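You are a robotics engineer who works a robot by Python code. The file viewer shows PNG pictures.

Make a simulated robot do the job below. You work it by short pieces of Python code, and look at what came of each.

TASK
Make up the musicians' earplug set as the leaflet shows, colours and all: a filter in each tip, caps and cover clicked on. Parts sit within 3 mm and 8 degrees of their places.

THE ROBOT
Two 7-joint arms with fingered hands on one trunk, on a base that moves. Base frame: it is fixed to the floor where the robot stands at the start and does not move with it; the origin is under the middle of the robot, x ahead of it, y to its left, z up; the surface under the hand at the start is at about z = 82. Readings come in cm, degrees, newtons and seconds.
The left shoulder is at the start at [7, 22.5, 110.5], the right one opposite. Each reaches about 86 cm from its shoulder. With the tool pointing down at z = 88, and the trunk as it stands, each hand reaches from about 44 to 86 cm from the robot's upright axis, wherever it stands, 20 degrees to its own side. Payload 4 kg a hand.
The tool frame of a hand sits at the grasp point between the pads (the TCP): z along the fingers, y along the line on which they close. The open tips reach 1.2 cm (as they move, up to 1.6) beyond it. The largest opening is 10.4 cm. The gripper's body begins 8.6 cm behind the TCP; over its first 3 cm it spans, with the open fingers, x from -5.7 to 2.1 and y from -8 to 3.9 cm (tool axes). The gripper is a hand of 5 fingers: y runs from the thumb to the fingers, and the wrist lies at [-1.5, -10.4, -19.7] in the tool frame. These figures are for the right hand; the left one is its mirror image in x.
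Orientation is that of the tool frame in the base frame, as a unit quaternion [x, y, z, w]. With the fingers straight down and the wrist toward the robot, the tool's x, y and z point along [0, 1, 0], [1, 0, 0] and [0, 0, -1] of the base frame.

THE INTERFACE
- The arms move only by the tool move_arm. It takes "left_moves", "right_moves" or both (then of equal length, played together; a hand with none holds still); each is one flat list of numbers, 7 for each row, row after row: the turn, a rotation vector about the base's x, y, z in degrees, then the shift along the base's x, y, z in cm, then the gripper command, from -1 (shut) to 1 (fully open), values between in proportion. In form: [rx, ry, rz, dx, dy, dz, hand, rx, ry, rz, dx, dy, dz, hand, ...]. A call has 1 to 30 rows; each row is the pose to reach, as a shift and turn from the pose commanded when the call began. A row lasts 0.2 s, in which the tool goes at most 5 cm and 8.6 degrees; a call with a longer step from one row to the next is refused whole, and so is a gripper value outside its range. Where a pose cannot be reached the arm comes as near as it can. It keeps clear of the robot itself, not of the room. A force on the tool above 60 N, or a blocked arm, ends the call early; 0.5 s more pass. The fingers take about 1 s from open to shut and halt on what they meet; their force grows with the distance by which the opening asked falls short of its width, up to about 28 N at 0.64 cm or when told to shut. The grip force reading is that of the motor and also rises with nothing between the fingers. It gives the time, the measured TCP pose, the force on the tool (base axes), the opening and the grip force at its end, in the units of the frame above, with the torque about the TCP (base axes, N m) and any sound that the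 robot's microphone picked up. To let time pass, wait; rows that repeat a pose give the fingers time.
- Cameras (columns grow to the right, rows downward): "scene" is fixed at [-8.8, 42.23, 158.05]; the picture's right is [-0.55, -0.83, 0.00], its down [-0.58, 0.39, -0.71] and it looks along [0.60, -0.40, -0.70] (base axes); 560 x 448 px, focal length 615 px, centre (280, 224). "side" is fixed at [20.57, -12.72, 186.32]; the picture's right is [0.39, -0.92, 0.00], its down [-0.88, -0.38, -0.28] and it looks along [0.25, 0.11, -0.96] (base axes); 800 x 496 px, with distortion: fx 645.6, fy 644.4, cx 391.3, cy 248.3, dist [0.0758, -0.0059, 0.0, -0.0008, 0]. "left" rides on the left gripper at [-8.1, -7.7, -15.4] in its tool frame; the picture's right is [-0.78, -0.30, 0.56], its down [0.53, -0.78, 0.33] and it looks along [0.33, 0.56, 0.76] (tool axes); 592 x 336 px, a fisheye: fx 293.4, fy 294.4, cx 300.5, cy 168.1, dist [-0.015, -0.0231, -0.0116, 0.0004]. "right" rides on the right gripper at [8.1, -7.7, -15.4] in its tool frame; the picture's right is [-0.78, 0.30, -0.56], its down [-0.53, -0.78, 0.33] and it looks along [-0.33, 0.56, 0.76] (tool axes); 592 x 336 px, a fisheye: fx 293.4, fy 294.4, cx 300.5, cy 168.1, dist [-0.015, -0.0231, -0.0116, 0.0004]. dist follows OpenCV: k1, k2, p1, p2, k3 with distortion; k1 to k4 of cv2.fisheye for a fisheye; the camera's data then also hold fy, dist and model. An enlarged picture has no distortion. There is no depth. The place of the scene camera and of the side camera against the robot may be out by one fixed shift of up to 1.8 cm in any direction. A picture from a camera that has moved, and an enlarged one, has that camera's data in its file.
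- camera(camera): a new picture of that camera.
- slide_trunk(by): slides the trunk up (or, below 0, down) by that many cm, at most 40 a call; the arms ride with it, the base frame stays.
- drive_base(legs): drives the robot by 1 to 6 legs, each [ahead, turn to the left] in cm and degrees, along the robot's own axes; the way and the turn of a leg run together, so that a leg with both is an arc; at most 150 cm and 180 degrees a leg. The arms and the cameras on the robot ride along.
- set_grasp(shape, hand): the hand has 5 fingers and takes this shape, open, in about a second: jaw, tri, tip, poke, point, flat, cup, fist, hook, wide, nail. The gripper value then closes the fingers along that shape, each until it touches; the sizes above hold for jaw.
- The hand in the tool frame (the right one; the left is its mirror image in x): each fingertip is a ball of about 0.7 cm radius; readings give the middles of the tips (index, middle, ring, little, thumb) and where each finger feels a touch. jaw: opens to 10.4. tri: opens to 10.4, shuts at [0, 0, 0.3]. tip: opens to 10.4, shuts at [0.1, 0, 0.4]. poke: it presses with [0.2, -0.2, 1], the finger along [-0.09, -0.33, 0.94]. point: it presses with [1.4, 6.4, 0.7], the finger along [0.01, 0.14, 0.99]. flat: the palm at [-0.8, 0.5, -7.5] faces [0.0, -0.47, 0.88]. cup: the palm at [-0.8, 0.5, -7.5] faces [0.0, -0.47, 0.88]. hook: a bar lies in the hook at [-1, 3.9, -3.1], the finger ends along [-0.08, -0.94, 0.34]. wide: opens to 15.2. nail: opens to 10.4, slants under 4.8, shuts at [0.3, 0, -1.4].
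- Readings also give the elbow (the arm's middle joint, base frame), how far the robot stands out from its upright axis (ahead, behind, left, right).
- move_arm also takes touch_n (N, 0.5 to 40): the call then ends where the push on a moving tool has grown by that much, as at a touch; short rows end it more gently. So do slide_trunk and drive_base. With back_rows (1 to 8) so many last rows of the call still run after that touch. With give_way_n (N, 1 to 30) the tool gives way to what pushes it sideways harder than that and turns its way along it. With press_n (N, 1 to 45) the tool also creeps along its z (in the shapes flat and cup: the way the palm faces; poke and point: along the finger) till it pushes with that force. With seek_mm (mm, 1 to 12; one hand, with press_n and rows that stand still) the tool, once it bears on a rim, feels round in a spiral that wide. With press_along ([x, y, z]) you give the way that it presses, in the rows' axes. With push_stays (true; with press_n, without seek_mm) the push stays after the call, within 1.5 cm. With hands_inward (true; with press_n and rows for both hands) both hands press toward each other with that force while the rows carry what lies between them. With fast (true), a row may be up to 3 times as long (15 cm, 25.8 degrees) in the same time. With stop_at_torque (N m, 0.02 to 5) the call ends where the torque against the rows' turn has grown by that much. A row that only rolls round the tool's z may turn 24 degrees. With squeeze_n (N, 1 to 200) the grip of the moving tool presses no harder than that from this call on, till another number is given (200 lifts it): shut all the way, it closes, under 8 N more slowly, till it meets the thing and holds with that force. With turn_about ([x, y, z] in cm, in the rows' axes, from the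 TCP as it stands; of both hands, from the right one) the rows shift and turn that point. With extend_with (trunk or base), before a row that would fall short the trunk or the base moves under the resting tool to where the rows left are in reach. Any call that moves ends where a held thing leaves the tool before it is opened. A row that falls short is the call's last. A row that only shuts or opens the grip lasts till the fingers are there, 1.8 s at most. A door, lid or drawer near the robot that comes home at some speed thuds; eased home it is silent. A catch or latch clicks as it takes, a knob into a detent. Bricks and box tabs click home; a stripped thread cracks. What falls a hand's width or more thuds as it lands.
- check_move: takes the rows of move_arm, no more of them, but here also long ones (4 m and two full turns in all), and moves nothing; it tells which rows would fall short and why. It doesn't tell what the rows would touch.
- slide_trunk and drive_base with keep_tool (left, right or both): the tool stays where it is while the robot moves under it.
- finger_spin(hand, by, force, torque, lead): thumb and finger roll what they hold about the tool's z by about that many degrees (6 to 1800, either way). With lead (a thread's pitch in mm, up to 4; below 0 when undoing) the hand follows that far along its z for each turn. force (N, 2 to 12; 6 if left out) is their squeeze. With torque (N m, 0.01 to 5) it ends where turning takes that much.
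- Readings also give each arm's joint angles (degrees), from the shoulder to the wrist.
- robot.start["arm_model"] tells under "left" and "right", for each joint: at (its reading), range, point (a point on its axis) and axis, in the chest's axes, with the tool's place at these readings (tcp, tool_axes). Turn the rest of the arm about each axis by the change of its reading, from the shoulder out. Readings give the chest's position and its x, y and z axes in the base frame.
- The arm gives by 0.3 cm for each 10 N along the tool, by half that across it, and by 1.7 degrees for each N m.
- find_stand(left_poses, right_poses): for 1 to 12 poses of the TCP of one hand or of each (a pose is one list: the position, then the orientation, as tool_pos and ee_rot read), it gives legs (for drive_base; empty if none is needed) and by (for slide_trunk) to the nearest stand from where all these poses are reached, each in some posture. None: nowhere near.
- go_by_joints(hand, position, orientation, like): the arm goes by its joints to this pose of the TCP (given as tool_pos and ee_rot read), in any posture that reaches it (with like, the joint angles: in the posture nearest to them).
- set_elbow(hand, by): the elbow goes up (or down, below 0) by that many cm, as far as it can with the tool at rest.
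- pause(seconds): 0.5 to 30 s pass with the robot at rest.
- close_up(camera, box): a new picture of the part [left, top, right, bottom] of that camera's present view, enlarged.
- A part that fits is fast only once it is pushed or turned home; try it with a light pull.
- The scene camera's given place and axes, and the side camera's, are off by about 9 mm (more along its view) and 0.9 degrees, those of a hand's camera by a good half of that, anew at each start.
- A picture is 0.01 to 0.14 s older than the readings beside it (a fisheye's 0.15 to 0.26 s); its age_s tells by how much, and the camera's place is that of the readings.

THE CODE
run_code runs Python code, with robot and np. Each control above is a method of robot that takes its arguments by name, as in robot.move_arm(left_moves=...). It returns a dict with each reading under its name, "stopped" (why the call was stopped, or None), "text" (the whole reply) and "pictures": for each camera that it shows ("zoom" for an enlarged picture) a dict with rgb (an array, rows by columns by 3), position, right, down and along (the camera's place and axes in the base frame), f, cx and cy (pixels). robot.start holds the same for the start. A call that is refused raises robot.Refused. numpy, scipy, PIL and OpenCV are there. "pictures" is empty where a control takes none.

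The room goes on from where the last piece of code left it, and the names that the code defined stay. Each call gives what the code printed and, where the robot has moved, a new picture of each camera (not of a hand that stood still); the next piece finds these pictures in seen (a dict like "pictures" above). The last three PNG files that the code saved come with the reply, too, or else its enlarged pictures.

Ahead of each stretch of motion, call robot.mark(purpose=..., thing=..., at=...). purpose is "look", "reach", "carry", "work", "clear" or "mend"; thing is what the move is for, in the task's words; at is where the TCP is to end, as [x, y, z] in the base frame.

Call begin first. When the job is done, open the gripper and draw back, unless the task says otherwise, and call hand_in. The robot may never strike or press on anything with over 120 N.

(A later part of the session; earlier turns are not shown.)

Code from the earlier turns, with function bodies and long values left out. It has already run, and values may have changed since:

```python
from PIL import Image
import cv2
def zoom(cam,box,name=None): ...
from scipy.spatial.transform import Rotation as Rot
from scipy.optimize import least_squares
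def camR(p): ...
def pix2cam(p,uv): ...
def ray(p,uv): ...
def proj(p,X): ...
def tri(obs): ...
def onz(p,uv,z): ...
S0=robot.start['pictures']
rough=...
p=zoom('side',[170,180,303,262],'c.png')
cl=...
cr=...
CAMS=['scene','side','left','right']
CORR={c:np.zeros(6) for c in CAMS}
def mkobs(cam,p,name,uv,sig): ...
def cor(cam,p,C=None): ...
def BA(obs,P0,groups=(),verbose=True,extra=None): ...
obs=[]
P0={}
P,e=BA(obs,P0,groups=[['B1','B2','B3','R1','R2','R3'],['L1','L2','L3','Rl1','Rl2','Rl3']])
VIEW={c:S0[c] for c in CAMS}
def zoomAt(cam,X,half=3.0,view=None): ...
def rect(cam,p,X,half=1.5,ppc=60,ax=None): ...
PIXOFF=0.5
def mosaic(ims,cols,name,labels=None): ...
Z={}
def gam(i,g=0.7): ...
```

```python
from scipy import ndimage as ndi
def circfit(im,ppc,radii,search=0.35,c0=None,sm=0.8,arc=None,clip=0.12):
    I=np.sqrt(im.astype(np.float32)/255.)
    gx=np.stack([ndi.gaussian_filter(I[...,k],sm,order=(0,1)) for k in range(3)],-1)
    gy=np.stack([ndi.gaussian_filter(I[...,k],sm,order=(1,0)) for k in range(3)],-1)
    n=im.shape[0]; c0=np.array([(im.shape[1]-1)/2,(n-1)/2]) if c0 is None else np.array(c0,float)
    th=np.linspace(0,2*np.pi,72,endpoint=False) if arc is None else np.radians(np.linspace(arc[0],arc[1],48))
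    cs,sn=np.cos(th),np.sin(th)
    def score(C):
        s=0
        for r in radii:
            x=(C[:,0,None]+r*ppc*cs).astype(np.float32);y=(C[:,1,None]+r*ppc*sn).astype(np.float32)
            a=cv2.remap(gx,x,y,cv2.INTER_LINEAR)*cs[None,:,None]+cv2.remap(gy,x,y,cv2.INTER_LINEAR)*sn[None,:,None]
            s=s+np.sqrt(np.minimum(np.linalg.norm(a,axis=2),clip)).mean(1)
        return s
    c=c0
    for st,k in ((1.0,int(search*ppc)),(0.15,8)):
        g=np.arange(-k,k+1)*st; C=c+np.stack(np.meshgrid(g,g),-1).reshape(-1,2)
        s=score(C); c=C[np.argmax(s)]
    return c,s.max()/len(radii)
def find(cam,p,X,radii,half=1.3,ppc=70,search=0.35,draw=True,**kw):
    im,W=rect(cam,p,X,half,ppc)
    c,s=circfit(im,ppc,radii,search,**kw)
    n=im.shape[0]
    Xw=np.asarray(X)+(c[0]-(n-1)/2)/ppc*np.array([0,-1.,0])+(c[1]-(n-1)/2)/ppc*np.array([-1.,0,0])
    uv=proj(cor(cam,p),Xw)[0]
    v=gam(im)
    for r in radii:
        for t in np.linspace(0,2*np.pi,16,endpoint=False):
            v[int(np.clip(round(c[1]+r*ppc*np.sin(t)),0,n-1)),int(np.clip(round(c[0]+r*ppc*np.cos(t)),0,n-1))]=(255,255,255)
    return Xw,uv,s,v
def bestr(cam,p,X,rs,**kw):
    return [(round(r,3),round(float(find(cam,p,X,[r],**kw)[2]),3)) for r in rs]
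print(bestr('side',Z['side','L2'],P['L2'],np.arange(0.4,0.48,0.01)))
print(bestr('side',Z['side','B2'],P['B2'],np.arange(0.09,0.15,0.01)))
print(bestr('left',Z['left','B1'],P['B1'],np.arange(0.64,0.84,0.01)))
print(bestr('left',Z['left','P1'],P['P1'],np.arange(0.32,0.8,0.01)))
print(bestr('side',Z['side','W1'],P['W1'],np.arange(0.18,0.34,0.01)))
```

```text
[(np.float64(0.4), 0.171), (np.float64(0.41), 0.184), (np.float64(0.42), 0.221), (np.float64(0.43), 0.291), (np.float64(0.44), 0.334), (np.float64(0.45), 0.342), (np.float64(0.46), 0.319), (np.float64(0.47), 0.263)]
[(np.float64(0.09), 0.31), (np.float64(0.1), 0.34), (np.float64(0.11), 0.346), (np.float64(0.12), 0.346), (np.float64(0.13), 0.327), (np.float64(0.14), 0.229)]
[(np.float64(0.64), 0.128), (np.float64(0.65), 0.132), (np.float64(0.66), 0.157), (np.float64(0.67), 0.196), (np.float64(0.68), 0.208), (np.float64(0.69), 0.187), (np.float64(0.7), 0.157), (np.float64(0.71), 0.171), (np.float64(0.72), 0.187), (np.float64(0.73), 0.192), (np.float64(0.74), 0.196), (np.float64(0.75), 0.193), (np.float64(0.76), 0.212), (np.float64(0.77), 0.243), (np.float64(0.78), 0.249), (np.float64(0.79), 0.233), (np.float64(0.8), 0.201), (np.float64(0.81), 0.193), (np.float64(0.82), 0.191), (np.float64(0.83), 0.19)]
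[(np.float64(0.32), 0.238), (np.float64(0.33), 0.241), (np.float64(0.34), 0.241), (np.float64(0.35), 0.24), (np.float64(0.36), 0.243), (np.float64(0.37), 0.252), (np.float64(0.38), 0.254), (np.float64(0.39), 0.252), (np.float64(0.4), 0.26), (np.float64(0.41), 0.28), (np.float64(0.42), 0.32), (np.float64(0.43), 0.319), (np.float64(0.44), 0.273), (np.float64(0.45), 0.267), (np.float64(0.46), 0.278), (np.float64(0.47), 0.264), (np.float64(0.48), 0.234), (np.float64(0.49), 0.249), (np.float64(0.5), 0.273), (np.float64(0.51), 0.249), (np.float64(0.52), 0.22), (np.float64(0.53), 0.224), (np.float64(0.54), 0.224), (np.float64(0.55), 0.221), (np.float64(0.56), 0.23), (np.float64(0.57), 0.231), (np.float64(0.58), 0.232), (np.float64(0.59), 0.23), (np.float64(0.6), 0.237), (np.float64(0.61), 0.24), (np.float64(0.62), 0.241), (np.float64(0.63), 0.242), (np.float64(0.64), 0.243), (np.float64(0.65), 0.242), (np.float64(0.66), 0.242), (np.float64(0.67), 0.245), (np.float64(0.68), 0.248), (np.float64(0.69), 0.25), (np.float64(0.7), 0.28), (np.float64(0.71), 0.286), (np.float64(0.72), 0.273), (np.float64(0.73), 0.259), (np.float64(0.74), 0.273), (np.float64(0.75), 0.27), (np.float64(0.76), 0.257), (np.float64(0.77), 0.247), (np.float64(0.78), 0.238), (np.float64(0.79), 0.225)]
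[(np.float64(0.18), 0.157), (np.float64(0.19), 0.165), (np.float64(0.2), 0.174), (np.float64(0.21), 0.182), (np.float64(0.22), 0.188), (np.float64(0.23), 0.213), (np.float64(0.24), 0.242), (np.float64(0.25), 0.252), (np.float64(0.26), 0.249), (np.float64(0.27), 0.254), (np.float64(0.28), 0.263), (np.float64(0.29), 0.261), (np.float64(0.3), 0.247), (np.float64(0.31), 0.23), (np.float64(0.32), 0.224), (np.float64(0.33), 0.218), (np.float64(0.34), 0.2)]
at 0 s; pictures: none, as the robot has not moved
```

```python
CAPS=['B1','B2','B3','R1','R2','R3'];LAB=['L1','Rl1','L2','Rl2','L3','Rl3'];TIPS=['Y1','P1','G1','Y2','P2','G2'];FIL=['W1','W2','O1','O2','K1','K2']
u=P['Rl3']-P['L1'];u[2]=0;u/=np.linalg.norm(u);a_=np.array([-u[1],u[0],0]);print(u,a_,np.degrees(np.arctan2(a_[1],a_[0])))
for i,(k,uv) in enumerate((('C1',(199,381.6)),('C2',(233.5,351.4)),('C3',(265,323.3)))):
    P[k]=onz(cor('scene',S0['scene']),uv,P['L1'][2])[0]
RING=['C1','C2','C3']
for k,uv in zip(['D1','D2','D3','D4','D5','D6'],[(343.5,246.7),(373.8,251.5),(404.2,256.2),(338.7,273.2),(369.3,278.1),(400.1,282.8)]):
    P[k]=onz(cor('side',S0['side']),uv,82.9)[0]
BRD=['D1','D2','D3','D4','D5','D6']
for c in CAMS:
    for k in RING+BRD:
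        uv=proj(cor(c,VIEW[c]),P[k])[0];H,W=VIEW[c]['rgb'].shape[:2]
        if 3<uv[0]<W-3 and 3<uv[1]<H-3: Z[c,k]=zoomAt(c,P[k],3)
RAD={}
for k in CAPS:RAD[k]=[0.115]
for k in LAB:RAD[k]=[0.447]
for k in TIPS:RAD[k]=[0.42,0.5]
for k in RING:RAD[k]=[0.4,0.8]
for k in BRD:RAD[k]=[0.38]
print([(float(a),b) for a,b in bestr('side',Z['side','C2'],P['C2'],np.arange(0.36,0.86,0.02))])
print([(float(a),b) for a,b in bestr('side',Z['side','D2'],P['D2'],np.arange(0.3,0.46,0.01))])
bad={('right','Rl1')}
for it in range(2):
    obs0=[];ims=[];lb=[]
    for (c,k),p in Z.items():
        if k not in RAD or (c,k) in bad: continue
        Xw,uv,s,v=find(c,p,P[k],RAD[k],half=1.1,ppc=70,search=0.35 if it==0 else 0.2)
        sig=(0.012 if k not in TIPS else 0.025)*(2.5 if c=='right' and k in LAB+['P1','G1','Y2'] else 1)
        obs0.append(mkobs(c,p,k,uv,sig/np.linalg.norm(Xw-p['position'])));ims.append(cv2.resize(v,(110,110),interpolation=cv2.INTER_AREA));lb.append(c+k)
    GR=[CAPS,LAB+RING,BRD]
    P1,e=BA(obs0,P,groups=GR); P.update(P1)
mosaic(ims,12,'a.png',lb)
print([(o['cam'],o['name'],round(float(x),2)) for o,x in zip(obs0,e) if x>0.03])
for k in P: print(k,P[k])
```

```text
[ 0.25 -0.97  0.  ] [0.97 0.25 0.  ] 14.233931224418095
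[(0.36, 0.196), (0.38, 0.299), (0.4, 0.346), (0.42, 0.33), (0.44, 0.182), (0.46, 0.154), (0.48, 0.136), (0.5, 0.126), (0.52, 0.127), (0.54, 0.132), (0.56, 0.141), (0.58, 0.157), (0.6, 0.167), (0.62, 0.152), (0.64, 0.126), (0.66, 0.12), (0.68, 0.127), (0.7, 0.133), (0.72, 0.142), (0.74, 0.158), (0.76, 0.19), (0.78, 0.292), (0.8, 0.329), (0.82, 0.237), (0.84, 0.165)]
[(0.3, 0.197), (0.31, 0.203), (0.32, 0.214), (0.33, 0.23), (0.34, 0.243), (0.35, 0.246), (0.36, 0.251), (0.37, 0.263), (0.38, 0.264), (0.39, 0.297), (0.4, 0.337), (0.41, 0.339), (0.42, 0.303), (0.43, 0.218), (0.44, 0.176), (0.45, 0.158), (0.46, 0.15)]
scene [ 0.74  0.94 -0.4 ] [ 0.51  0.76 -0.11] rms cm 0.008
side [-0.76  1.39  2.46] [-0.18  0.17 -0.42] rms cm 0.010
left [-0.21  0.3  -0.05] [ 0.   -0.13  0.13] rms cm 0.010
right [ 0.4  -0.07  0.23] [-0.35 -1.2   0.04] rms cm 0.195
shift [-0.89  0.14 -1.07] gz [84.9  85.75 84.05] cost 215.18258445092164
scene [ 0.73  1.04 -0.43] [ 0.58  0.78 -0.11] rms cm 0.007
side [-0.83  1.33  2.25] [-0.21  0.27 -0.4 ] rms cm 0.010
left [-0.18  0.28 -0.04] [ 0.05 -0.18  0.11] rms cm 0.007
right [ 0.39 -0.08  0.2 ] [-0.3  -1.    0.04] rms cm 0.155
shift [-0.94  0.2  -1.06] gz [84.79 85.65 83.95] cost 154.94569239221238
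[('right', 'B3', 0.03), ('right', 'G1', 0.1), ('right', 'G2', 0.06), ('right', 'L1', 0.32), ('right', 'L2', 0.19), ('right', 'L3', 0.15), ('right', 'P1', 0.13), ('right', 'P2', 0.06), ('right', 'Rl2', 0.19), ('right', 'Y2', 0.08), ('right', 'C1', 0.32)]
B1 [45.47 32.82 84.8 ]
B2 [59.86  9.05 84.79]
B3 [58.59  3.85 84.79]
G1 [42.58 23.29 86.77]
G2 [45.38 12.4  86.74]
K1 [45.11 23.82 83.88]
K2 [62.08  0.94 83.64]
L1 [35.06 27.65 85.65]
L2 [36.66 21.36 85.65]
L3 [38.28 15.07 85.65]
O1 [45.96  8.57 83.88]
O2 [58.03 12.39 83.71]
P1 [41.65 26.91 86.79]
P2 [44.45 16.03 86.75]
R1 [56.45 20.98 84.8 ]
R2 [58.51 15.58 84.79]
R3 [37.01  7.17 84.79]
Rl1 [35.79 24.79 85.65]
Rl2 [37.4  18.5  85.65]
Rl3 [39.01 12.21 85.65]
W1 [41.77 15.69 83.93]
W2 [41.21 13.22 83.94]
Y1 [40.73 30.53 86.77]
Y2 [43.51 19.66 86.76]
C1 [32.46 25.47 85.64]
C2 [34.06 19.17 85.65]
C3 [35.67 12.87 85.65]
D1 [43.03  5.72 83.94]
D2 [44.25  0.95 83.94]
D3 [45.47 -3.81 83.95]
D4 [38.74  4.62 83.94]
D5 [39.96 -0.15 83.95]
D6 [41.19 -4.91 83.95]
at 0 s; pictures: a.png
```

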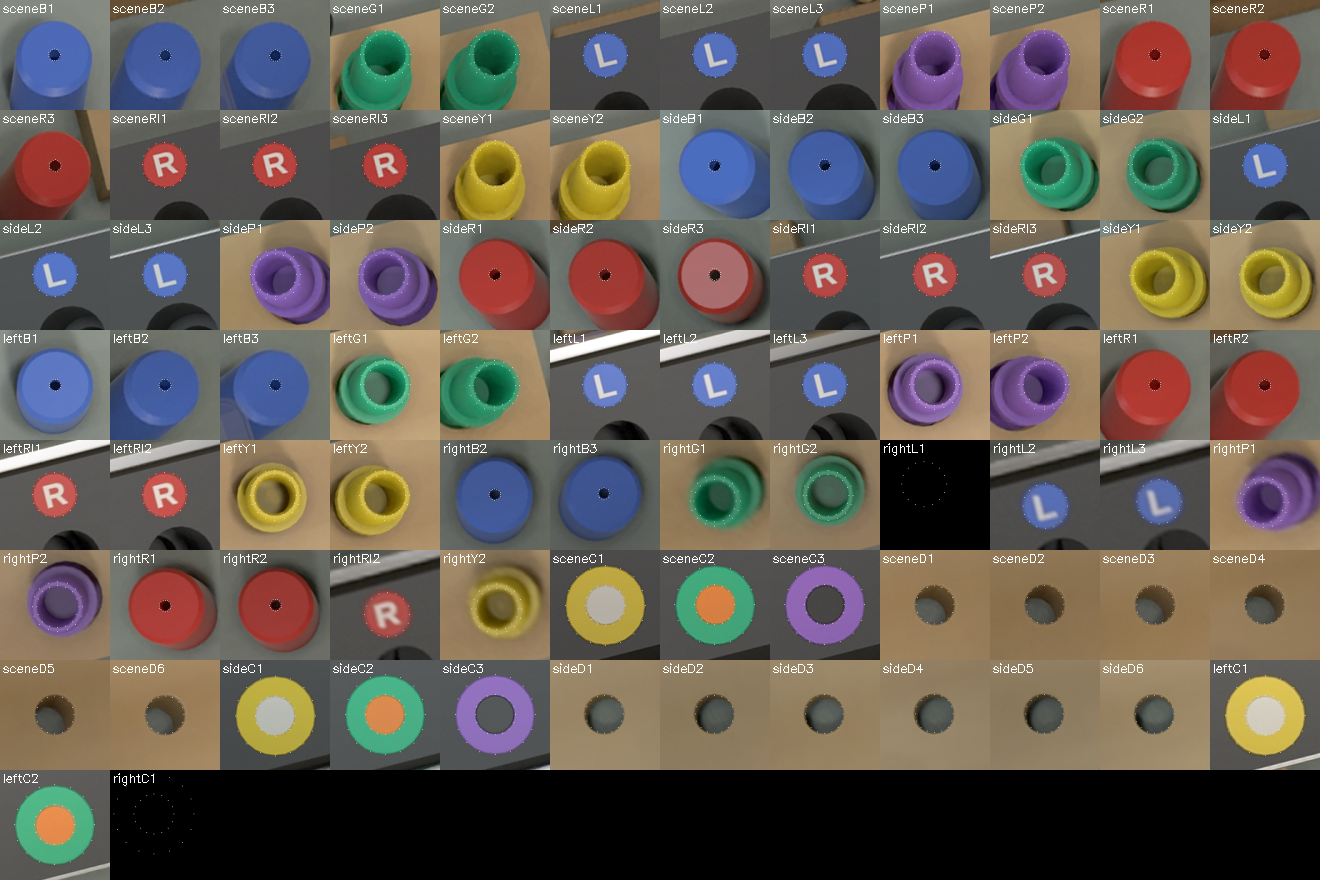

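```python
obs1=[o for o in obs0 if not(o['cam']=='right' and o['name'] in ('L1','C1'))]
P1,e=BA(obs1,P,groups=GR)
print([(o['cam'],o['name'],round(float(x),2)) for o,x in zip(obs1,e) if x>0.02])
obs2=[o for o in obs1 if not(o['cam']=='right' and o['name'] in LAB+['P1','G1','Y2'])]
P1,e=BA(obs2,P,groups=GR)
print([(o['cam'],o['name'],round(float(x),2)) for o,x in zip(obs2,e) if x>0.02])
for k in ['L2','L3','P1','G1','Y2','G2','B2','R1']:
    p=Z['right',k]; print(k,p['f'],p['cx'],p['cy'],p['along'],p['position'])
for k in ['L2','P1','G2','B2']:
    p=Z['left',k]; print(k,p['f'],p['cx'],p['cy'],p['along'],p['position'])
print(np.linalg.norm(P1['L3']-P1['L1']))
```

```text
scene [ 1.01  0.91 -0.85] [ 0.58  0.68 -0.15] rms cm 0.004
side [-0.32  1.34  1.52] [-0.17  0.33 -0.48] rms cm 0.004
left [-0.15 -0.    0.06] [-0.01 -0.31  0.08] rms cm 0.003
right [0.12 0.03 0.03] [0.14 0.16 0.17] rms cm 0.010
shift [-1.06 -0.08 -0.69] gz [84.33 85.2  83.47] cost 9.457468951782934
[('right', 'P1', 0.02)]
scene [ 1.01  0.94 -0.79] [ 0.58  0.7  -0.14] rms cm 0.004
side [-0.35  1.37  1.61] [-0.17  0.32 -0.47] rms cm 0.004
left [-0.12  0.04  0.04] [-0.   -0.29  0.08] rms cm 0.002
right [ 0.15 -0.02  0.04] [0.01 0.05 0.12] rms cm 0.003
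shift [-1.06 -0.07 -0.75] gz [84.37 85.24 83.51] cost 8.7010566981586
[]
L2 402.1 862.2 -270.5 [ 0.56 -0.34 -0.76] [ 51.39  10.21 125.96]
L3 411.3 881.8 -290.1 [ 0.56 -0.34 -0.76] [ 51.39  10.21 125.96]
P1 336.1 720.5 -128.9 [ 0.56 -0.34 -0.76] [ 51.39  10.21 125.96]
G1 341.4 732.1 -140.4 [ 0.56 -0.34 -0.76] [ 51.39  10.21 125.96]
Y2 346.7 743.3 -151.6 [ 0.56 -0.34 -0.76] [ 51.39  10.21 125.96]
G2 1337.4 1628.0 -576.9 [ 0.56 -0.34 -0.76] [ 51.39  10.21 125.96]
B2 2208.4 1475.6 -173.6 [ 0.56 -0.34 -0.76] [ 51.39  10.21 125.96]
R1 1905.0 2140.1 37.8 [ 0.56 -0.34 -0.76] [ 51.39  10.21 125.96]
L2 884.9 -981.8 27.3 [ 0.56  0.33 -0.76] [ 38.06  33.83 121.41]
P1 1573.4 -1189.4 -11.0 [ 0.56  0.33 -0.76] [ 38.06  33.83 121.41]
G2 871.4 -1044.4 534.6 [ 0.56  0.33 -0.76] [ 38.06  33.83 121.41]
B2 1516.1 -1342.5 1192.1 [ 0.56  0.33 -0.76] [ 38.06  33.83 121.41]
13.118929211104472
at 0 s; pictures: none, as the robot has not moved
```

```python
P1,e=BA(obs2,P,groups=GR+[TIPS],verbose=False); P.update(P1)
u=P['Rl3']-P['L1'];u[2]=0;u/=np.linalg.norm(u);a_=np.array([-u[1],u[0],0]);print(u,a_,np.degrees(np.arctan2(a_[1],a_[0])))
HOL=['H1','H2','H3','H4','H5','H6']
for h,l in zip(HOL,LAB): P[h]=P[l]-1.36*a_
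for k in FIL: 
    # start from scene ray
    P[k]=onz(cor('scene',S0['scene']),rough[k][0],84.25)[0]
for c in ['scene','side','left']:
    for k in HOL:
        uv=proj(cor(c,VIEW[c]),P[k])[0];H,W=VIEW[c]['rgb'].shape[:2]
        if 3<uv[0]<W-3 and 3<uv[1]<H-3: Z[c,k]=zoomAt(c,P[k],3)
for k in HOL:
    b=bestr('scene',Z['scene',k],P[k],np.arange(0.56,0.85,0.01)); r=max(b,key=lambda t:t[1])[0]; RAD[k]=[float(r)];print(k,r)
for k in FIL: RAD[k]=[0.225,0.3]
for it in range(2):
  obs3=[];ims=[];lb=[]
  for (c,k),p in Z.items():
    if k not in HOL+FIL: continue
    Xw,uv,s,v=find(c,p,P[k],RAD[k],half=1.1,ppc=70,search=0.3 if it==0 else 0.12)
    obs3.append(mkobs(c,p,k,uv,(0.015 if k in HOL else 0.04)/np.linalg.norm(Xw-p['position'])));ims.append(v);lb.append(c+k)
  GR=[CAPS,LAB+RING+HOL,BRD,TIPS,FIL]
  P1,e=BA(obs2+obs3,P,groups=GR); P.update(P1)
print([(o['cam'],o['name'],round(float(x),2)) for o,x in zip(obs2+obs3,e) if x>0.02])
mosaic(ims,8,'a.png',lb)
for k in P: print(k,P[k],'  u,a: %.2f %.2f'%((P[k]-P['H1'])@u,(P[k]-P['H1'])@a_))
```

```text
[ 0.25 -0.97  0.  ] [0.97 0.25 0.  ] 14.449795070210998
H1 0.61
H2 0.61
H3 0.68
H4 0.68
H5 0.76
H6 0.76
scene [ 1.02  0.94 -0.82] [ 0.58  0.67 -0.14] rms cm 0.008
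side [-0.39  1.39  1.57] [-0.15  0.34 -0.48] rms cm 0.007
left [-0.13  0.04  0.04] [-0.01 -0.33  0.09] rms cm 0.009
right [ 0.15 -0.01  0.05] [0.05 0.06 0.15] rms cm 0.020
shift [-1.09 -0.07 -0.73] gz [84.34 85.2  83.48 86.34 84.26] cost 14.36835778798229
scene [ 1.03  0.93 -0.82] [ 0.58  0.67 -0.14] rms cm 0.007
side [-0.38  1.4   1.58] [-0.14  0.33 -0.48] rms cm 0.007
left [-0.13  0.04  0.04] [-0.01 -0.32  0.09] rms cm 0.008
right [ 0.15 -0.01  0.05] [0.05 0.06 0.15] rms cm 0.020
shift [-1.1  -0.07 -0.73] gz [84.34 85.2  83.48 86.34 84.27] cost 14.097167523248913
[('scene', 'W2', 0.02), ('side', 'O2', 0.03), ('left', 'K1', 0.03), ('right', 'K1', 0.03), ('right', 'K2', 0.03), ('right', 'O1', 0.02), ('right', 'O2', 0.03), ('right', 'W1', 0.02), ('right', 'W2', 0.03)]
B1 [45.81 32.74 84.34]   u,a: -2.45 12.88
B2 [60.4   8.74 84.34]   u,a: 24.44 21.01
B3 [59.11  3.47 84.34]   u,a: 29.21 18.46
G1 [42.91 23.1  86.34]   u,a: 6.16 7.66
G2 [45.74 12.12 86.34]   u,a: 17.50 7.66
K1 [45.15 23.9  84.26]   u,a: 5.95 10.03
K2 [62.08  0.94 84.27]   u,a: 32.40 20.70
L1 [35.28 27.5  85.2 ]   u,a: 0.00 1.38
L2 [36.92 21.14 85.2 ]   u,a: 6.57 1.38
L3 [38.56 14.79 85.2 ]   u,a: 13.13 1.38
O1 [46.11  8.58 84.27]   u,a: 21.03 7.14
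O2 [58.04 12.48 84.27]   u,a: 20.22 19.67
P1 [41.97 26.76 86.34]   u,a: 2.38 7.66
P2 [44.8  15.78 86.34]   u,a: 13.72 7.66
R1 [56.95 20.78 84.34]   u,a: 11.91 20.68
R2 [59.03 15.33 84.34]   u,a: 17.70 21.33
R3 [37.29  6.8  84.34]   u,a: 20.54 -1.85
Rl1 [36.03 24.61 85.2 ]   u,a: 2.98 1.38
Rl2 [37.67 18.25 85.2 ]   u,a: 9.55 1.38
Rl3 [39.31 11.9  85.2 ]   u,a: 16.11 1.38
W1 [41.86 15.72 84.27]   u,a: 13.05 4.81
W2 [41.31 13.22 84.27]   u,a: 15.34 3.65
Y1 [41.02 30.42 86.34]   u,a: -1.40 7.66
Y2 [43.85 19.44 86.34]   u,a: 9.94 7.66
C1 [32.65 25.28 85.21]   u,a: 1.49 -1.73
C2 [34.29 18.92 85.2 ]   u,a: 8.06 -1.73
C3 [35.93 12.56 85.2 ]   u,a: 14.62 -1.73
D1 [43.38  5.34 83.48]   u,a: 23.48 3.69
D2 [44.62  0.52 83.48]   u,a: 28.45 3.69
D3 [45.86 -4.29 83.48]   u,a: 33.42 3.69
D4 [39.05  4.22 83.48]   u,a: 23.48 -0.79
D5 [40.29 -0.59 83.48]   u,a: 28.45 -0.79
D6 [41.53 -5.41 83.48]   u,a: 33.42 -0.78
H1 [33.95 27.16 85.2 ]   u,a: 0.00 0.00
H2 [34.7  24.27 85.2 ]   u,a: 2.98 -0.00
H3 [35.59 20.8  85.2 ]   u,a: 6.56 0.00
H4 [36.34 17.91 85.2 ]   u,a: 9.54 0.00
H5 [37.22 14.44 85.2 ]   u,a: 13.13 -0.00
H6 [37.97 11.55 85.2 ]   u,a: 16.11 -0.00
at 0 s; pictures: a.png
```

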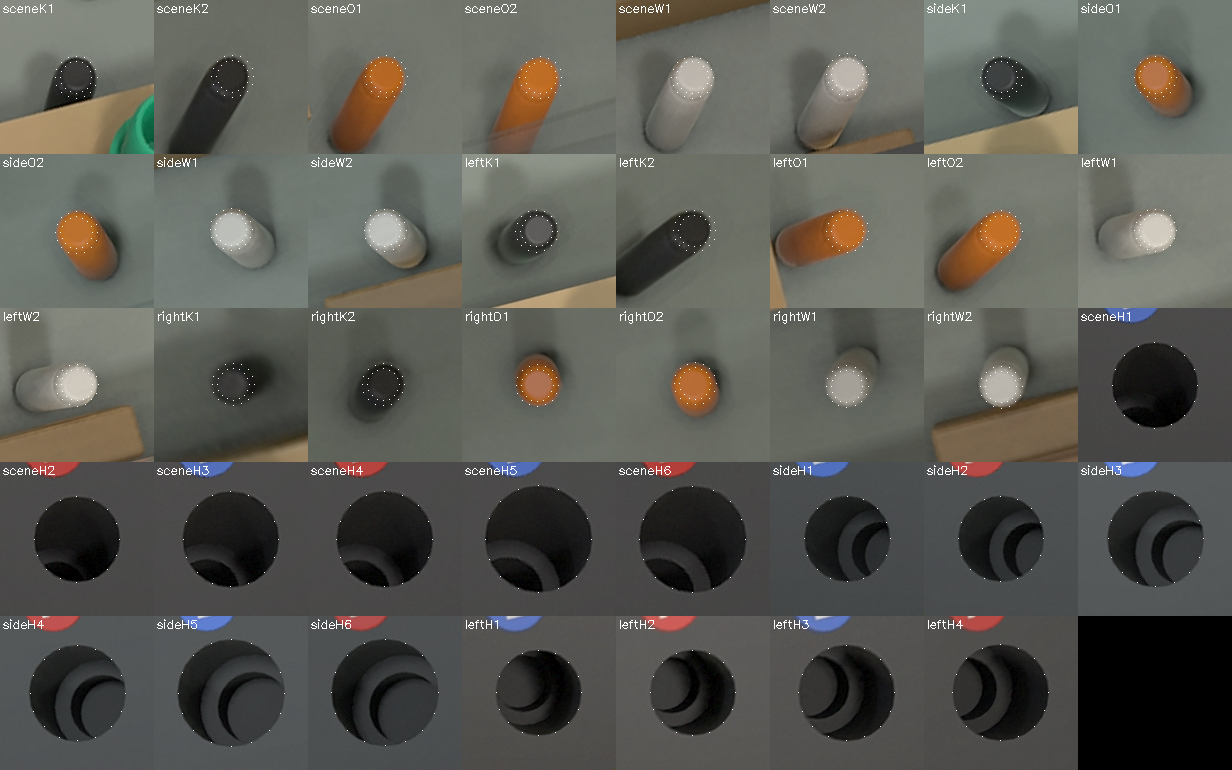

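```python
O_=P['H1'].copy();O_[2]=0
def Wd(uu,aa,z): return O_+uu*u+aa*a_+np.array([0,0,z])
def UA(X): X=np.asarray(X); return np.array([(X-O_)@u,(X-O_)@a_,X[2]])
def triuv(*args):
    X,e=tri([(cor(c,p)['position'],ray(cor(c,p),uv)[0]) for c,p,uv in args]); return X,np.round(e,2)
ZA=zoom('scene',[55,175,380,435],'a.png')
ZB=zoom('side',[150,100,450,320],'b.png')
ZC=zoom('left',[380,0,592,240],'c.png')
```

```text
at 0 s; pictures: a.png, b.png, c.png
```

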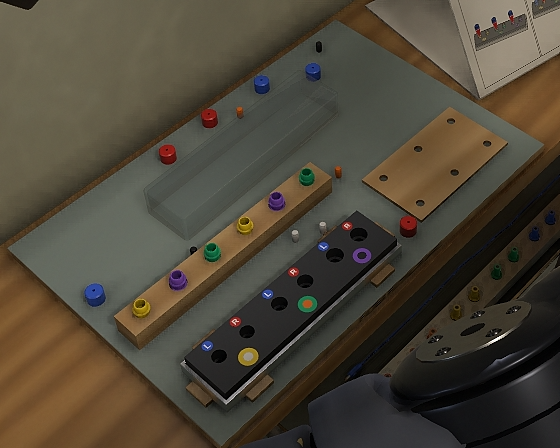

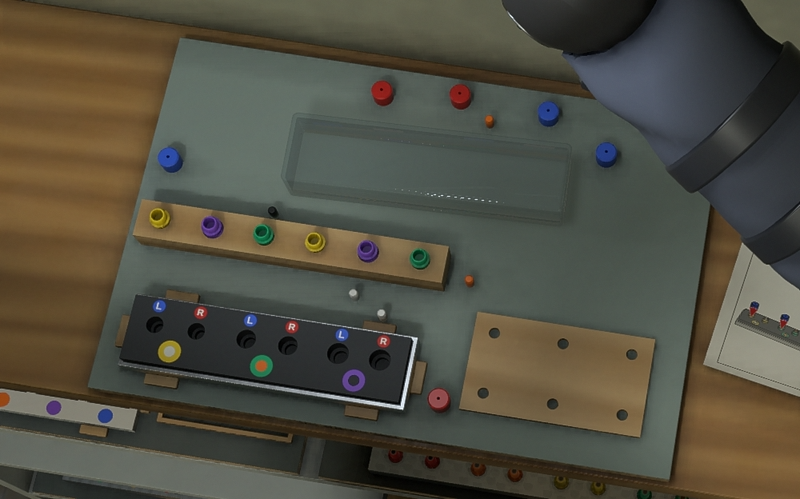

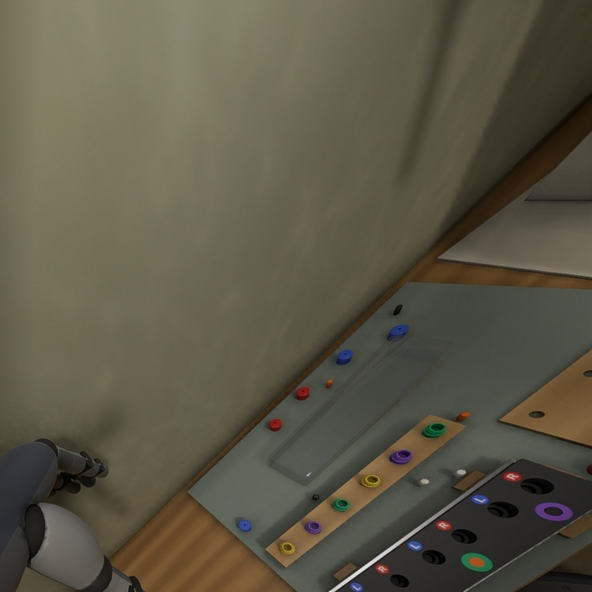

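```python
def T(n,*a):
    X,e=triuv(*a); print(n,X,'ua',UA(X),e); return X
T('mat FL',('scene',ZA,(9,248)),('side',ZB,(180,38.5)),('left',ZC,(189,493)))
T('mat NR',('scene',ZA,(544,146)),('side',ZB,(670,479)))
T('mat FR',('scene',ZA,(333,21)),('left',ZC,(409,282)))
T('rack FL',('scene',ZA,(114.5,317)),('side',ZB,(142,199.5)),('left',ZC,(265,546)))
T('rack NR',('scene',ZA,(331.5,174)),('side',ZB,(442.5,276)),('left',ZC,(463,422)))
T('rack FR',('scene',ZA,(315,163)),('side',ZB,(447.5,245.5)),('left',ZC,(431,416)))
T('tray FL',('scene',ZA,(184,357)),('side',ZB,(135,295)))
T('tray FR',('scene',ZA,(356,211)),('side',ZB,(412,336.5)),('left',ZC,(519,460)))
T('tray NL',('scene',ZA,(224,395)),('side',ZB,(119,359)))
T('leaf TL',('scene',S0['scene'],(282,64)),('side',S0['side'],(485,106)))
T('leaf BL',('scene',S0['scene'],(335,231)),('side',S0['side'],(436,261)))
T('leaf BR',('scene',S0['scene'],(484,146)),('side',S0['side'],(692,345)))
T('leaf back',('scene',ZA,(366,5)),('left',ZC,(438,258)))
def qyaw(deg,tilt=0):
    R=Rot.from_euler('z',deg,degrees=True)*Rot.from_matrix(np.array([[0,1,0],[1,0,0],[0,0,-1.]]).T)
    return R
cur=dict(robot.start)
def rowto(hand,X,R,g=0):
    R0=Rot.from_quat(cur[hand+'_ee_rot']);
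    return list(np.degrees((R*R0.inv()).as_rotvec()))+list(np.asarray(X)-cur[hand+'_tool_pos'])+[g]
for hand in ('right','left'):
    for k in ['H1','H6','Y1','B1','K2','R3']:
        X=P[k]+[0,0,0.5]
        r=robot.check_move(**{hand+'_moves':rowto(hand,X,qyaw(14.4))})
        print(hand,k,r['text'])
```

```text
mat FL [54.88 36.97 83.21] ua [-4.28 22.71 83.21] [0.05 0.13 0.18]
mat NR [ 38.79 -10.26  82.73] ua [37.44 -4.65 82.73] [0.04 0.04]
mat FR [64.68 -2.39 83.94] ua [36.28 22.38 83.94] [0.05 0.05]
rack FL [42.05 32.41 85.03] ua [-3.07  9.16 85.03] [0.1  0.18 0.26]
rack NR [45.22 10.03 85.37] ua [19.4   6.64 85.37] [0.18 0.13 0.08]
rack FR [47.35 10.66 85.18] ua [19.31  8.86 85.18] [0.31 0.26 0.12]
tray FL [35.34 29.46 85.27] ua [-1.89  1.92 85.27] [0.02 0.02]
tray FR [40.4 10.3 85. ] ua [17.93  2.04 85.  ] [0.04 0.07 0.1 ]
tray NL [30.8  28.35 85.03] ua [-1.94 -2.75 85.03] [0.04 0.04]
leaf TL [ 62.3   -8.05 108.56] ua [ 41.16  18.67 108.56] [0.07 0.07]
leaf BL [47.43 -9.42 82.83] ua [38.78  3.92 82.83] [0.03 0.03]
leaf BR [ 51.12 -51.23  81.89] ua [80.19 -2.93 81.89] [0.08 0.08]
leaf back [66.47 -7.79 82.37] ua [41.95 22.77 82.37] [0.04 0.04]
right H1 right hand would fall short: row 1 (row 1: the arm would meet the robot's body; short by 4.4 cm and 1.0 degrees; no clear posture reaches the last pose from here; it does with the tool turned by [8.0, 13.0, 0.0] degrees about the base axes; with extend_with the robot looks for a place from which the rows are in reach)
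right fingertips at the last pose, as now bent (base frame): [[39.4, 29.0, 85.5], [39.9, 27.4, 85.4], [40.3, 25.8, 85.8], [40.5, 24.3, 87.7], [28.2, 25.6, 85.6]]
right H6 every row is in reach
right fingertips at the last pose, as now bent (base frame): [[43.4, 13.4, 85.5], [43.9, 11.8, 85.4], [44.4, 10.2, 85.8], [44.5, 8.7, 87.7], [32.2, 9.9, 85.6]]
right Y1 right hand would fall short: row 1 (row 1: the arm would meet the robot's body; short by 6.1 cm and 3.0 degrees; no clear posture reaches the last pose from here; it does with the tool turned by [15.0, 4.0, 0.0] degrees about the base axes; with extend_with the robot looks for a place from which the rows are in reach)
right fingertips at the last pose, as now bent (base frame): [[46.5, 32.3, 86.6], [47.0, 30.7, 86.5], [47.4, 29.0, 86.9], [47.6, 27.5, 88.8], [35.3, 28.8, 86.7]]
right B1 right hand would fall short: row 1 (row 1: the arm would meet the robot's body; short by 9.1 cm and 4.0 degrees; no clear posture reaches the last pose from here; it does with the tool turned by [29.0, 7.0, 0.0] degrees about the base axes; with extend_with the robot looks for a place from which the rows are in reach)
right fingertips at the last pose, as now bent (base frame): [[51.2, 34.6, 84.6], [51.8, 33.0, 84.5], [52.2, 31.4, 84.9], [52.4, 29.8, 86.8], [40.1, 31.1, 84.7]]
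right K2 every row is in reach
right fingertips at the last pose, as now bent (base frame): [[67.5, 2.8, 84.5], [68.0, 1.2, 84.4], [68.5, -0.4, 84.8], [68.6, -2.0, 86.7], [56.3, -0.7, 84.6]]
right R3 every row is in reach
right fingertips at the last pose, as now bent (base frame): [[42.7, 8.7, 84.6], [43.2, 7.1, 84.5], [43.7, 5.4, 84.9], [43.9, 3.9, 86.8], [31.5, 5.2, 84.7]]
left H1 left hand would fall short: row 1 (row 1: joint 4 at its end (1 is at the shoulder); short by 11.0 cm and 6.0 degrees; the last pose is in reach with the trunk moved by 15.0 cm; with extend_with the robot looks for a place from which the rows are in reach)
left fingertips at the last pose, as now bent (base frame): [[39.6, 28.1, 85.4], [39.3, 29.7, 85.3], [39.0, 31.4, 85.7], [38.3, 32.8, 87.6], [28.1, 25.7, 85.5]]
left H6 left hand would fall short: row 1 (row 1: joint 4 at its end (1 is at the shoulder); short by 15.2 cm and 5.0 degrees; another posture of the arm reaches the last pose; with extend_with the robot looks for a place from which the rows are in reach)
left fingertips at the last pose, as now bent (base frame): [[43.6, 12.4, 85.4], [43.3, 14.1, 85.3], [43.0, 15.8, 85.7], [42.3, 17.2, 87.6], [32.2, 10.1, 85.5]]
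left Y1 every row is in reach
left fingertips at the last pose, as now bent (base frame): [[46.7, 31.3, 86.5], [46.4, 33.0, 86.4], [46.0, 34.7, 86.8], [45.4, 36.0, 88.7], [35.2, 29.0, 86.6]]
left B1 every row is in reach
left fingertips at the last pose, as now bent (base frame): [[51.5, 33.6, 84.5], [51.2, 35.3, 84.4], [50.8, 37.0, 84.8], [50.2, 38.4, 86.7], [40.0, 31.3, 84.6]]
left K2 every row is in reach
left fingertips at the last pose, as now bent (base frame): [[67.8, 1.8, 84.5], [67.4, 3.5, 84.4], [67.1, 5.2, 84.8], [66.4, 6.6, 86.7], [56.3, -0.5, 84.6]]
left R3 left hand would fall short: row 1 (row 1: joint 4 at its end (1 is at the shoulder); short by 18.8 cm and 7.0 degrees; another posture of the arm reaches the last pose; with extend_with the robot looks for a place from which the rows are in reach)
left fingertips at the last pose, as now bent (base frame): [[43.0, 7.7, 84.5], [42.6, 9.4, 84.4], [42.3, 11.0, 84.8], [41.7, 12.4, 86.7], [31.5, 5.4, 84.6]]
at 0 s; pictures: scene, side
```

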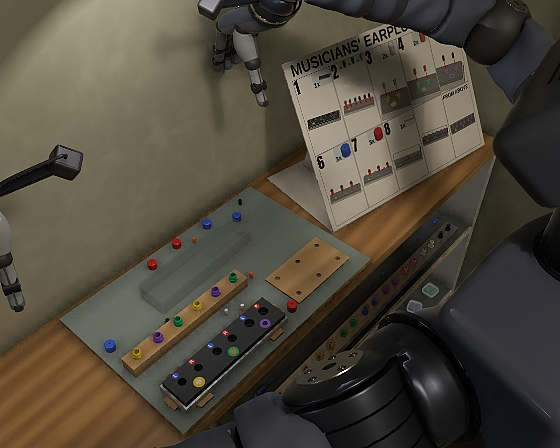

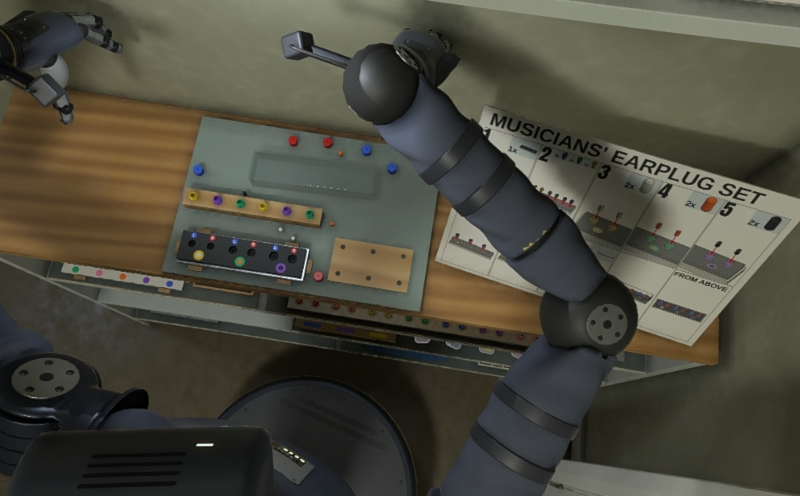

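```python
def planeimg(cam,p,org,e1,e2,n1,n2,ppc):
    q=cor(cam,p)
    W=org[None,None]+(np.arange(n1)/ppc)[None,:,None]*e1+(np.arange(n2)/ppc)[:,None,None]*e2
    uv=proj(q,W.reshape(-1,3)).reshape(n2,n1,2).astype(np.float32)-PIXOFF
    return cv2.remap(p['rgb'],uv[...,0],uv[...,1],cv2.INTER_LINEAR)
ez=np.array([0,0,1.])
res=[]
for aa in np.arange(23,36,0.5):
    ims=[planeimg(c,S0[c],Wd(6,aa,104),u,-ez,24*4,17*4,4).astype(np.float32).mean(2) for c in ('scene','left','right')]
    hp=[ndi.gaussian_filter(i,1.2)-ndi.gaussian_filter(i,4) for i in ims]
    hp=[h[6:-6,6:-6] for h in hp]
    cc=lambda a,b: float((a*b).sum()/np.sqrt((a*a).sum()*(b*b).sum()))
    res.append((aa,cc(hp[0],hp[1]),cc(hp[0],hp[2]),cc(hp[1],hp[2])))
print(np.array(res))
ims=[planeimg(c,S0[c],Wd(-10,27,115),u,-ez,50*8,35*8,8) for c in CAMS]
mosaic([np.clip((i.astype(float)-40)*2.5,0,255).astype(np.uint8) for i in ims],2,'a.png',CAMS)
# side profiles: picture rectified on the upright plane through the part that faces the camera
def prof(cam,p,X,half=1.6,ppc=110,zc=None):
    q=cor(cam,p); d=X-q['position']; d[2]=0; d/=np.linalg.norm(d); e1=np.array([d[1],-d[0],0])
    n=int(2*half*ppc); zc=X[2]-0.6 if zc is None else zc
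    im=gam(planeimg(cam,p,np.array([X[0],X[1],zc+half])-half*e1,e1,-ez,n,n,ppc)).copy()
    for z in np.arange(np.ceil((zc-half)*2)/2,zc+half,0.5):
        y=int((zc+half-z)*ppc); cv2.line(im,(0,y),(10,y),(255,255,255),1); cv2.putText(im,'%.1f'%z,(12,y+4),cv2.FONT_HERSHEY_SIMPLEX,0.35,(255,255,255),1)
    return im
mosaic([prof('scene',Z['scene',k],P[k]) for k in ['Y1','G1','P1','W1','B1','H6']],3,'b.png')
```

```text
[[23.    0.08  0.04  0.05]
 [23.5   0.09  0.06  0.03]
 [24.    0.11  0.23  0.04]
 [24.5   0.11  0.79  0.13]
 [25.    0.1   0.76  0.03]
 [25.5   0.07  0.15 -0.15]
 [26.    0.06 -0.06 -0.04]
 [26.5   0.07 -0.06  0.11]
 [27.    0.11 -0.01  0.12]
 [27.5   0.1  -0.01  0.05]
 [28.    0.03  0.08 -0.06]
 [28.5   0.02  0.1  -0.07]
 [29.    0.03  0.06 -0.01]
 [29.5   0.04 -0.03  0.05]
 [30.    0.03 -0.06 -0.  ]
 [30.5   0.02 -0.05 -0.03]
 [31.    0.02  0.    0.02]
 [31.5   0.03  0.01  0.  ]
 [32.    0.05  0.02 -0.1 ]
 [32.5   0.05  0.03 -0.11]
 [33.    0.04  0.05  0.  ]
 [33.5   0.06  0.04  0.09]
 [34.    0.08 -0.01  0.11]
 [34.5   0.09 -0.02  0.08]
 [35.    0.08 -0.    0.05]
 [35.5   0.06  0.02  0.06]]
at 0 s; pictures: a.png, b.png
```

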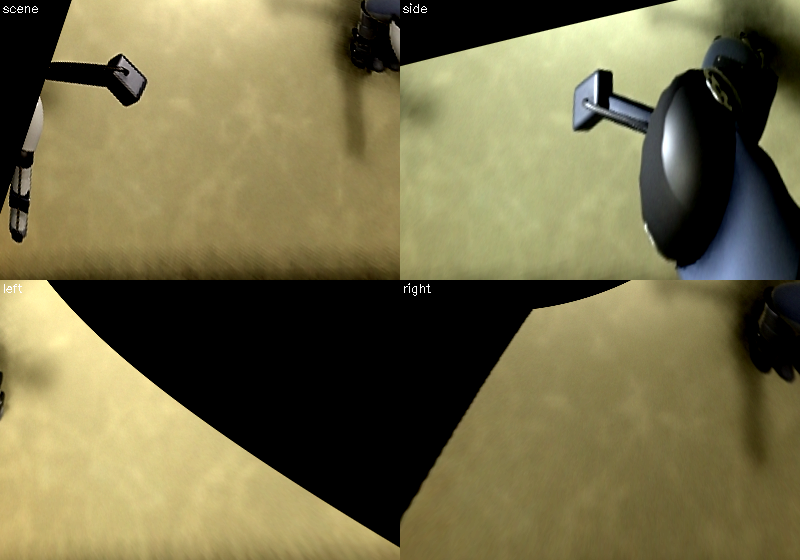

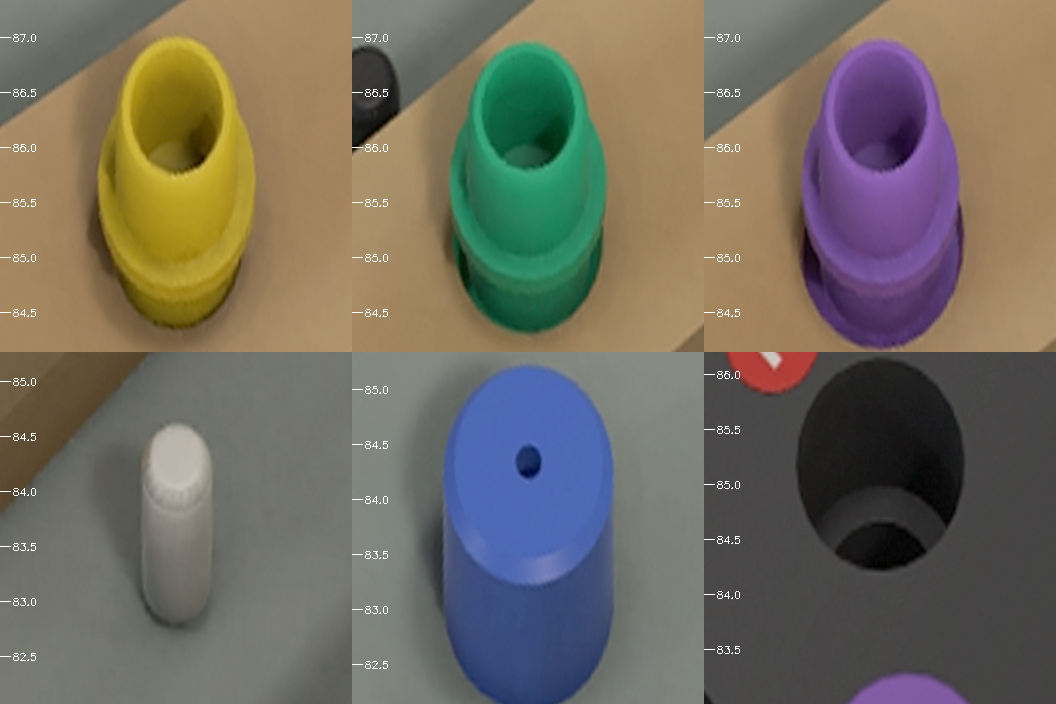

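```python
best=[]
for ang in np.arange(0,8.1,0.5):
  e1=u*np.cos(np.radians(ang))+a_*np.sin(np.radians(ang))
  for aa in np.arange(24,25.6,0.1):
    org=Wd(18,aa,102)-14*e1
    ims=[planeimg(c,S0[c],org,e1,-ez,28*4,17*4,4).astype(np.float32).mean(2) for c in ('scene','right')]
    hp=[(ndi.gaussian_filter(i,1.0)-ndi.gaussian_filter(i,4))[6:-6,6:-6] for i in ims]
    best.append((cc(hp[0],hp[1]),ang,aa))
best.sort(reverse=True);print(np.array(best[:6]))
def enh(i,lo=2,hi=98):
    g=i.astype(np.float32).mean(2); a,b=np.percentile(g,[lo,hi]); return np.clip((i.astype(float)-a)/(b-a)*220+15,0,255).astype(np.uint8)
def topview(cam,p,u0,u1,a0,a1,z,ppc=40,grid=True):
    im=planeimg(cam,p,Wd(u0,a1,z),u,-a_,int((u1-u0)*ppc),int((a1-a0)*ppc),ppc)
    return im
def gridon(im,u0,a1,ppc,step=1):
    im=np.ascontiguousarray(im)
    for x in np.arange(np.ceil(u0),u0+im.shape[1]/ppc,step):
        X=int((x-u0)*ppc);cv2.line(im,(X,0),(X,8),(255,255,0),1);cv2.putText(im,'%g'%x,(X-6,20),cv2.FONT_HERSHEY_SIMPLEX,0.35,(255,255,0),1)
    for y in np.arange(np.floor(a1),a1-im.shape[0]/ppc,-step):
        Y=int((a1-y)*ppc);cv2.line(im,(0,Y),(8,Y),(255,255,0),1);cv2.putText(im,'%g'%y,(10,Y+4),cv2.FONT_HERSHEY_SIMPLEX,0.35,(255,255,0),1)
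    return im
CV={}
for c in ('scene','side'):
    CV[c,'l']=zoomAt(c,Wd(7,15,84.5),6); CV[c,'r']=zoomAt(c,Wd(25,15,84.5),6)
for z,nm in ((83.1,'a.png'),(86.5,'b.png')):
    ims=[]
    for c in ('scene','side'):
        ims.append(gridon(enh(topview(c,CV[c,'l'],2,12,10,21,z,45),8,85),2,21,45))
        ims.append(gridon(enh(topview(c,CV[c,'r'],20,30,10,21,z,45),8,92),20,21,45))
    mosaic(ims,2,nm)
```

```text
[[ 0.85  0.   24.7 ]
 [ 0.84  0.5  24.8 ]
 [ 0.84  0.   24.8 ]
 [ 0.83  0.5  24.7 ]
 [ 0.82  1.   24.8 ]
 [ 0.81  0.   24.6 ]]
at 0 s; pictures: a.png, b.png
```

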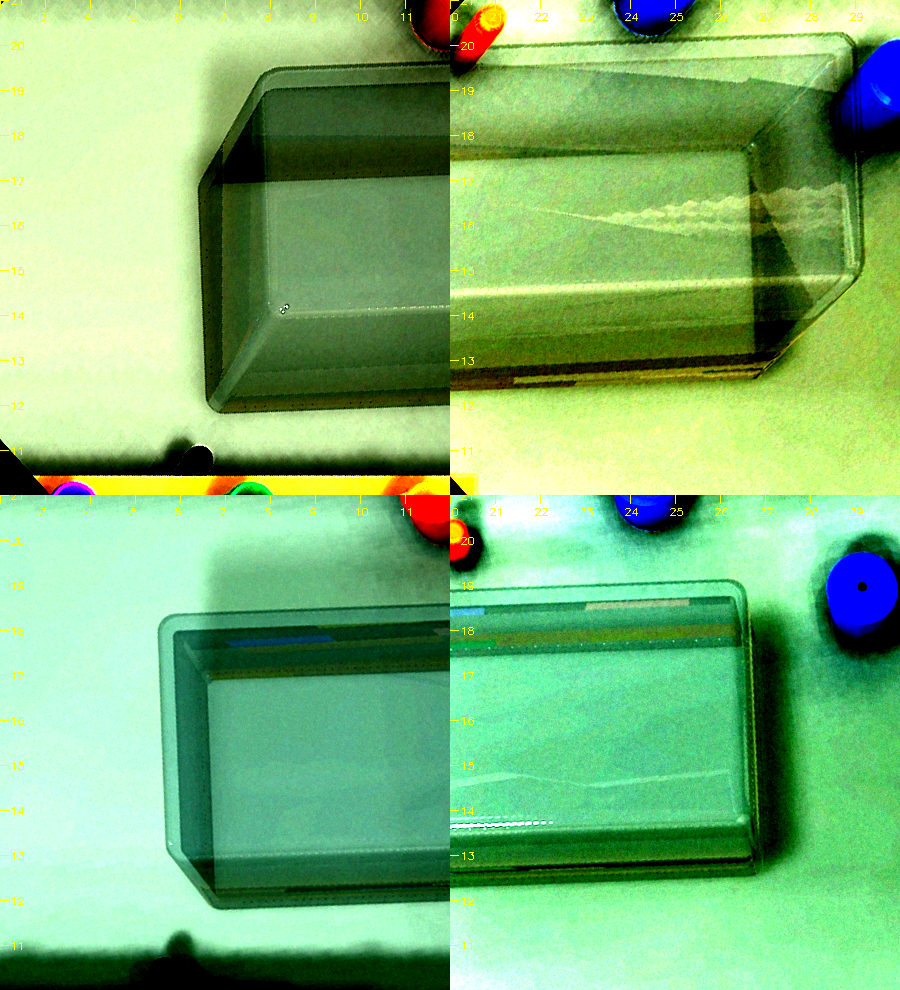

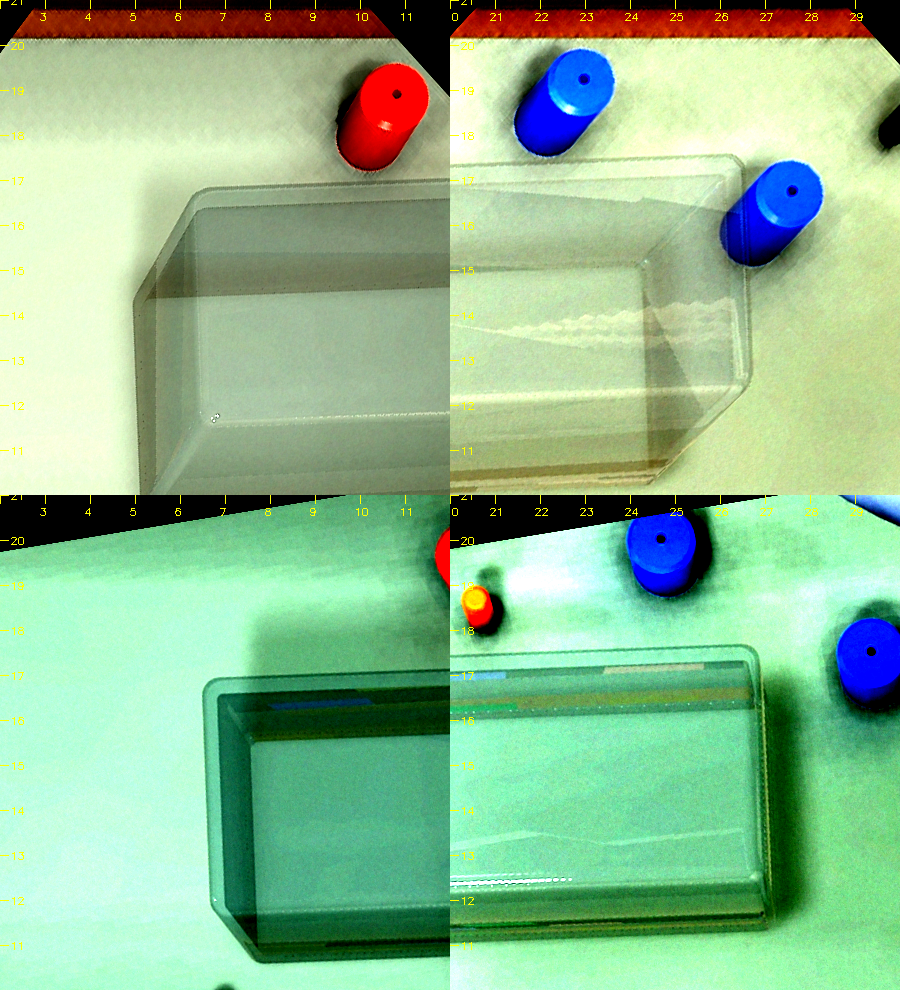

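```python
robot.mark(purpose='reach',thing='yellow tip',at=[float(x) for x in P['Y1']])
r=robot.set_grasp(shape='tip',hand='right'); print(r['text']); cur=r
for c in ('right','scene','left'):
    VIEW[c]=robot.camera(camera=c)['pictures'][c]
zoom('scene',[180,0,320,112],'a.png')
zoom('right',[230,90,460,336],'b.png')
```

```text
time: 0.9
left_tool_pos: [45.86, 42.08, 106.05]
left_ee_rot: [0.707, 0.708, 0.0, 0.0]
left_force: [-0.2, -0.3, -0.4]
left_moment: [-0.01, -0.03, -0.05]
left_grip_width: 10.36
left_grasp_force: 0.0
left_shape: jaw
left_fingertips: [[-0.52, 5.78, 0.3], [1.16, 5.9, 0.38], [2.83, 6.01, -0.07], [4.23, 5.69, -1.87], [-0.06, -5.87, 0.19]]
left_joint angles: [42.2, 70.1, -0.1, 113.5, 73.6, -102.5, 22.6]
left_elbow: [16.18, 53.44, 103.68]
right_tool_pos: [59.03, 2.27, 110.4]
right_ee_rot: [0.707, 0.707, -0.001, 0.001]
right_force: [1.0, -0.7, -0.3]
right_moment: [0.02, -0.01, -0.01]
right_grip_width: 10.32
right_grasp_force: 0.0
right_shape: tip
right_fingertips: [[0.09, 5.88, 0.37], [-0.94, -0.35, -4.29], [-2.52, -0.77, -5.05], [-3.64, -0.9, -5.45], [-0.03, -5.77, 0.21]]
right_joint angles: [104.6, 10.6, -74.6, 80.4, -113.7, 96.5, -114.5]
right_elbow: [38.52, -26.37, 118.99]
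trunk travel left (down, up): [-60.0, 34.0]
robot x, y, heading: [0.07, 0.07, 0.2]
stands out: [65.7, 27.0, 61.0, 33.8]
chest position: [0.06, -0.01, 110.53]
chest axes: [[1.0, 0.0, -0.0001], [0.0, 1.0, -0.0002], [0.0001, 0.0002, 1.0]]
at 1 s; pictures: scene, side, a.png, b.png
```

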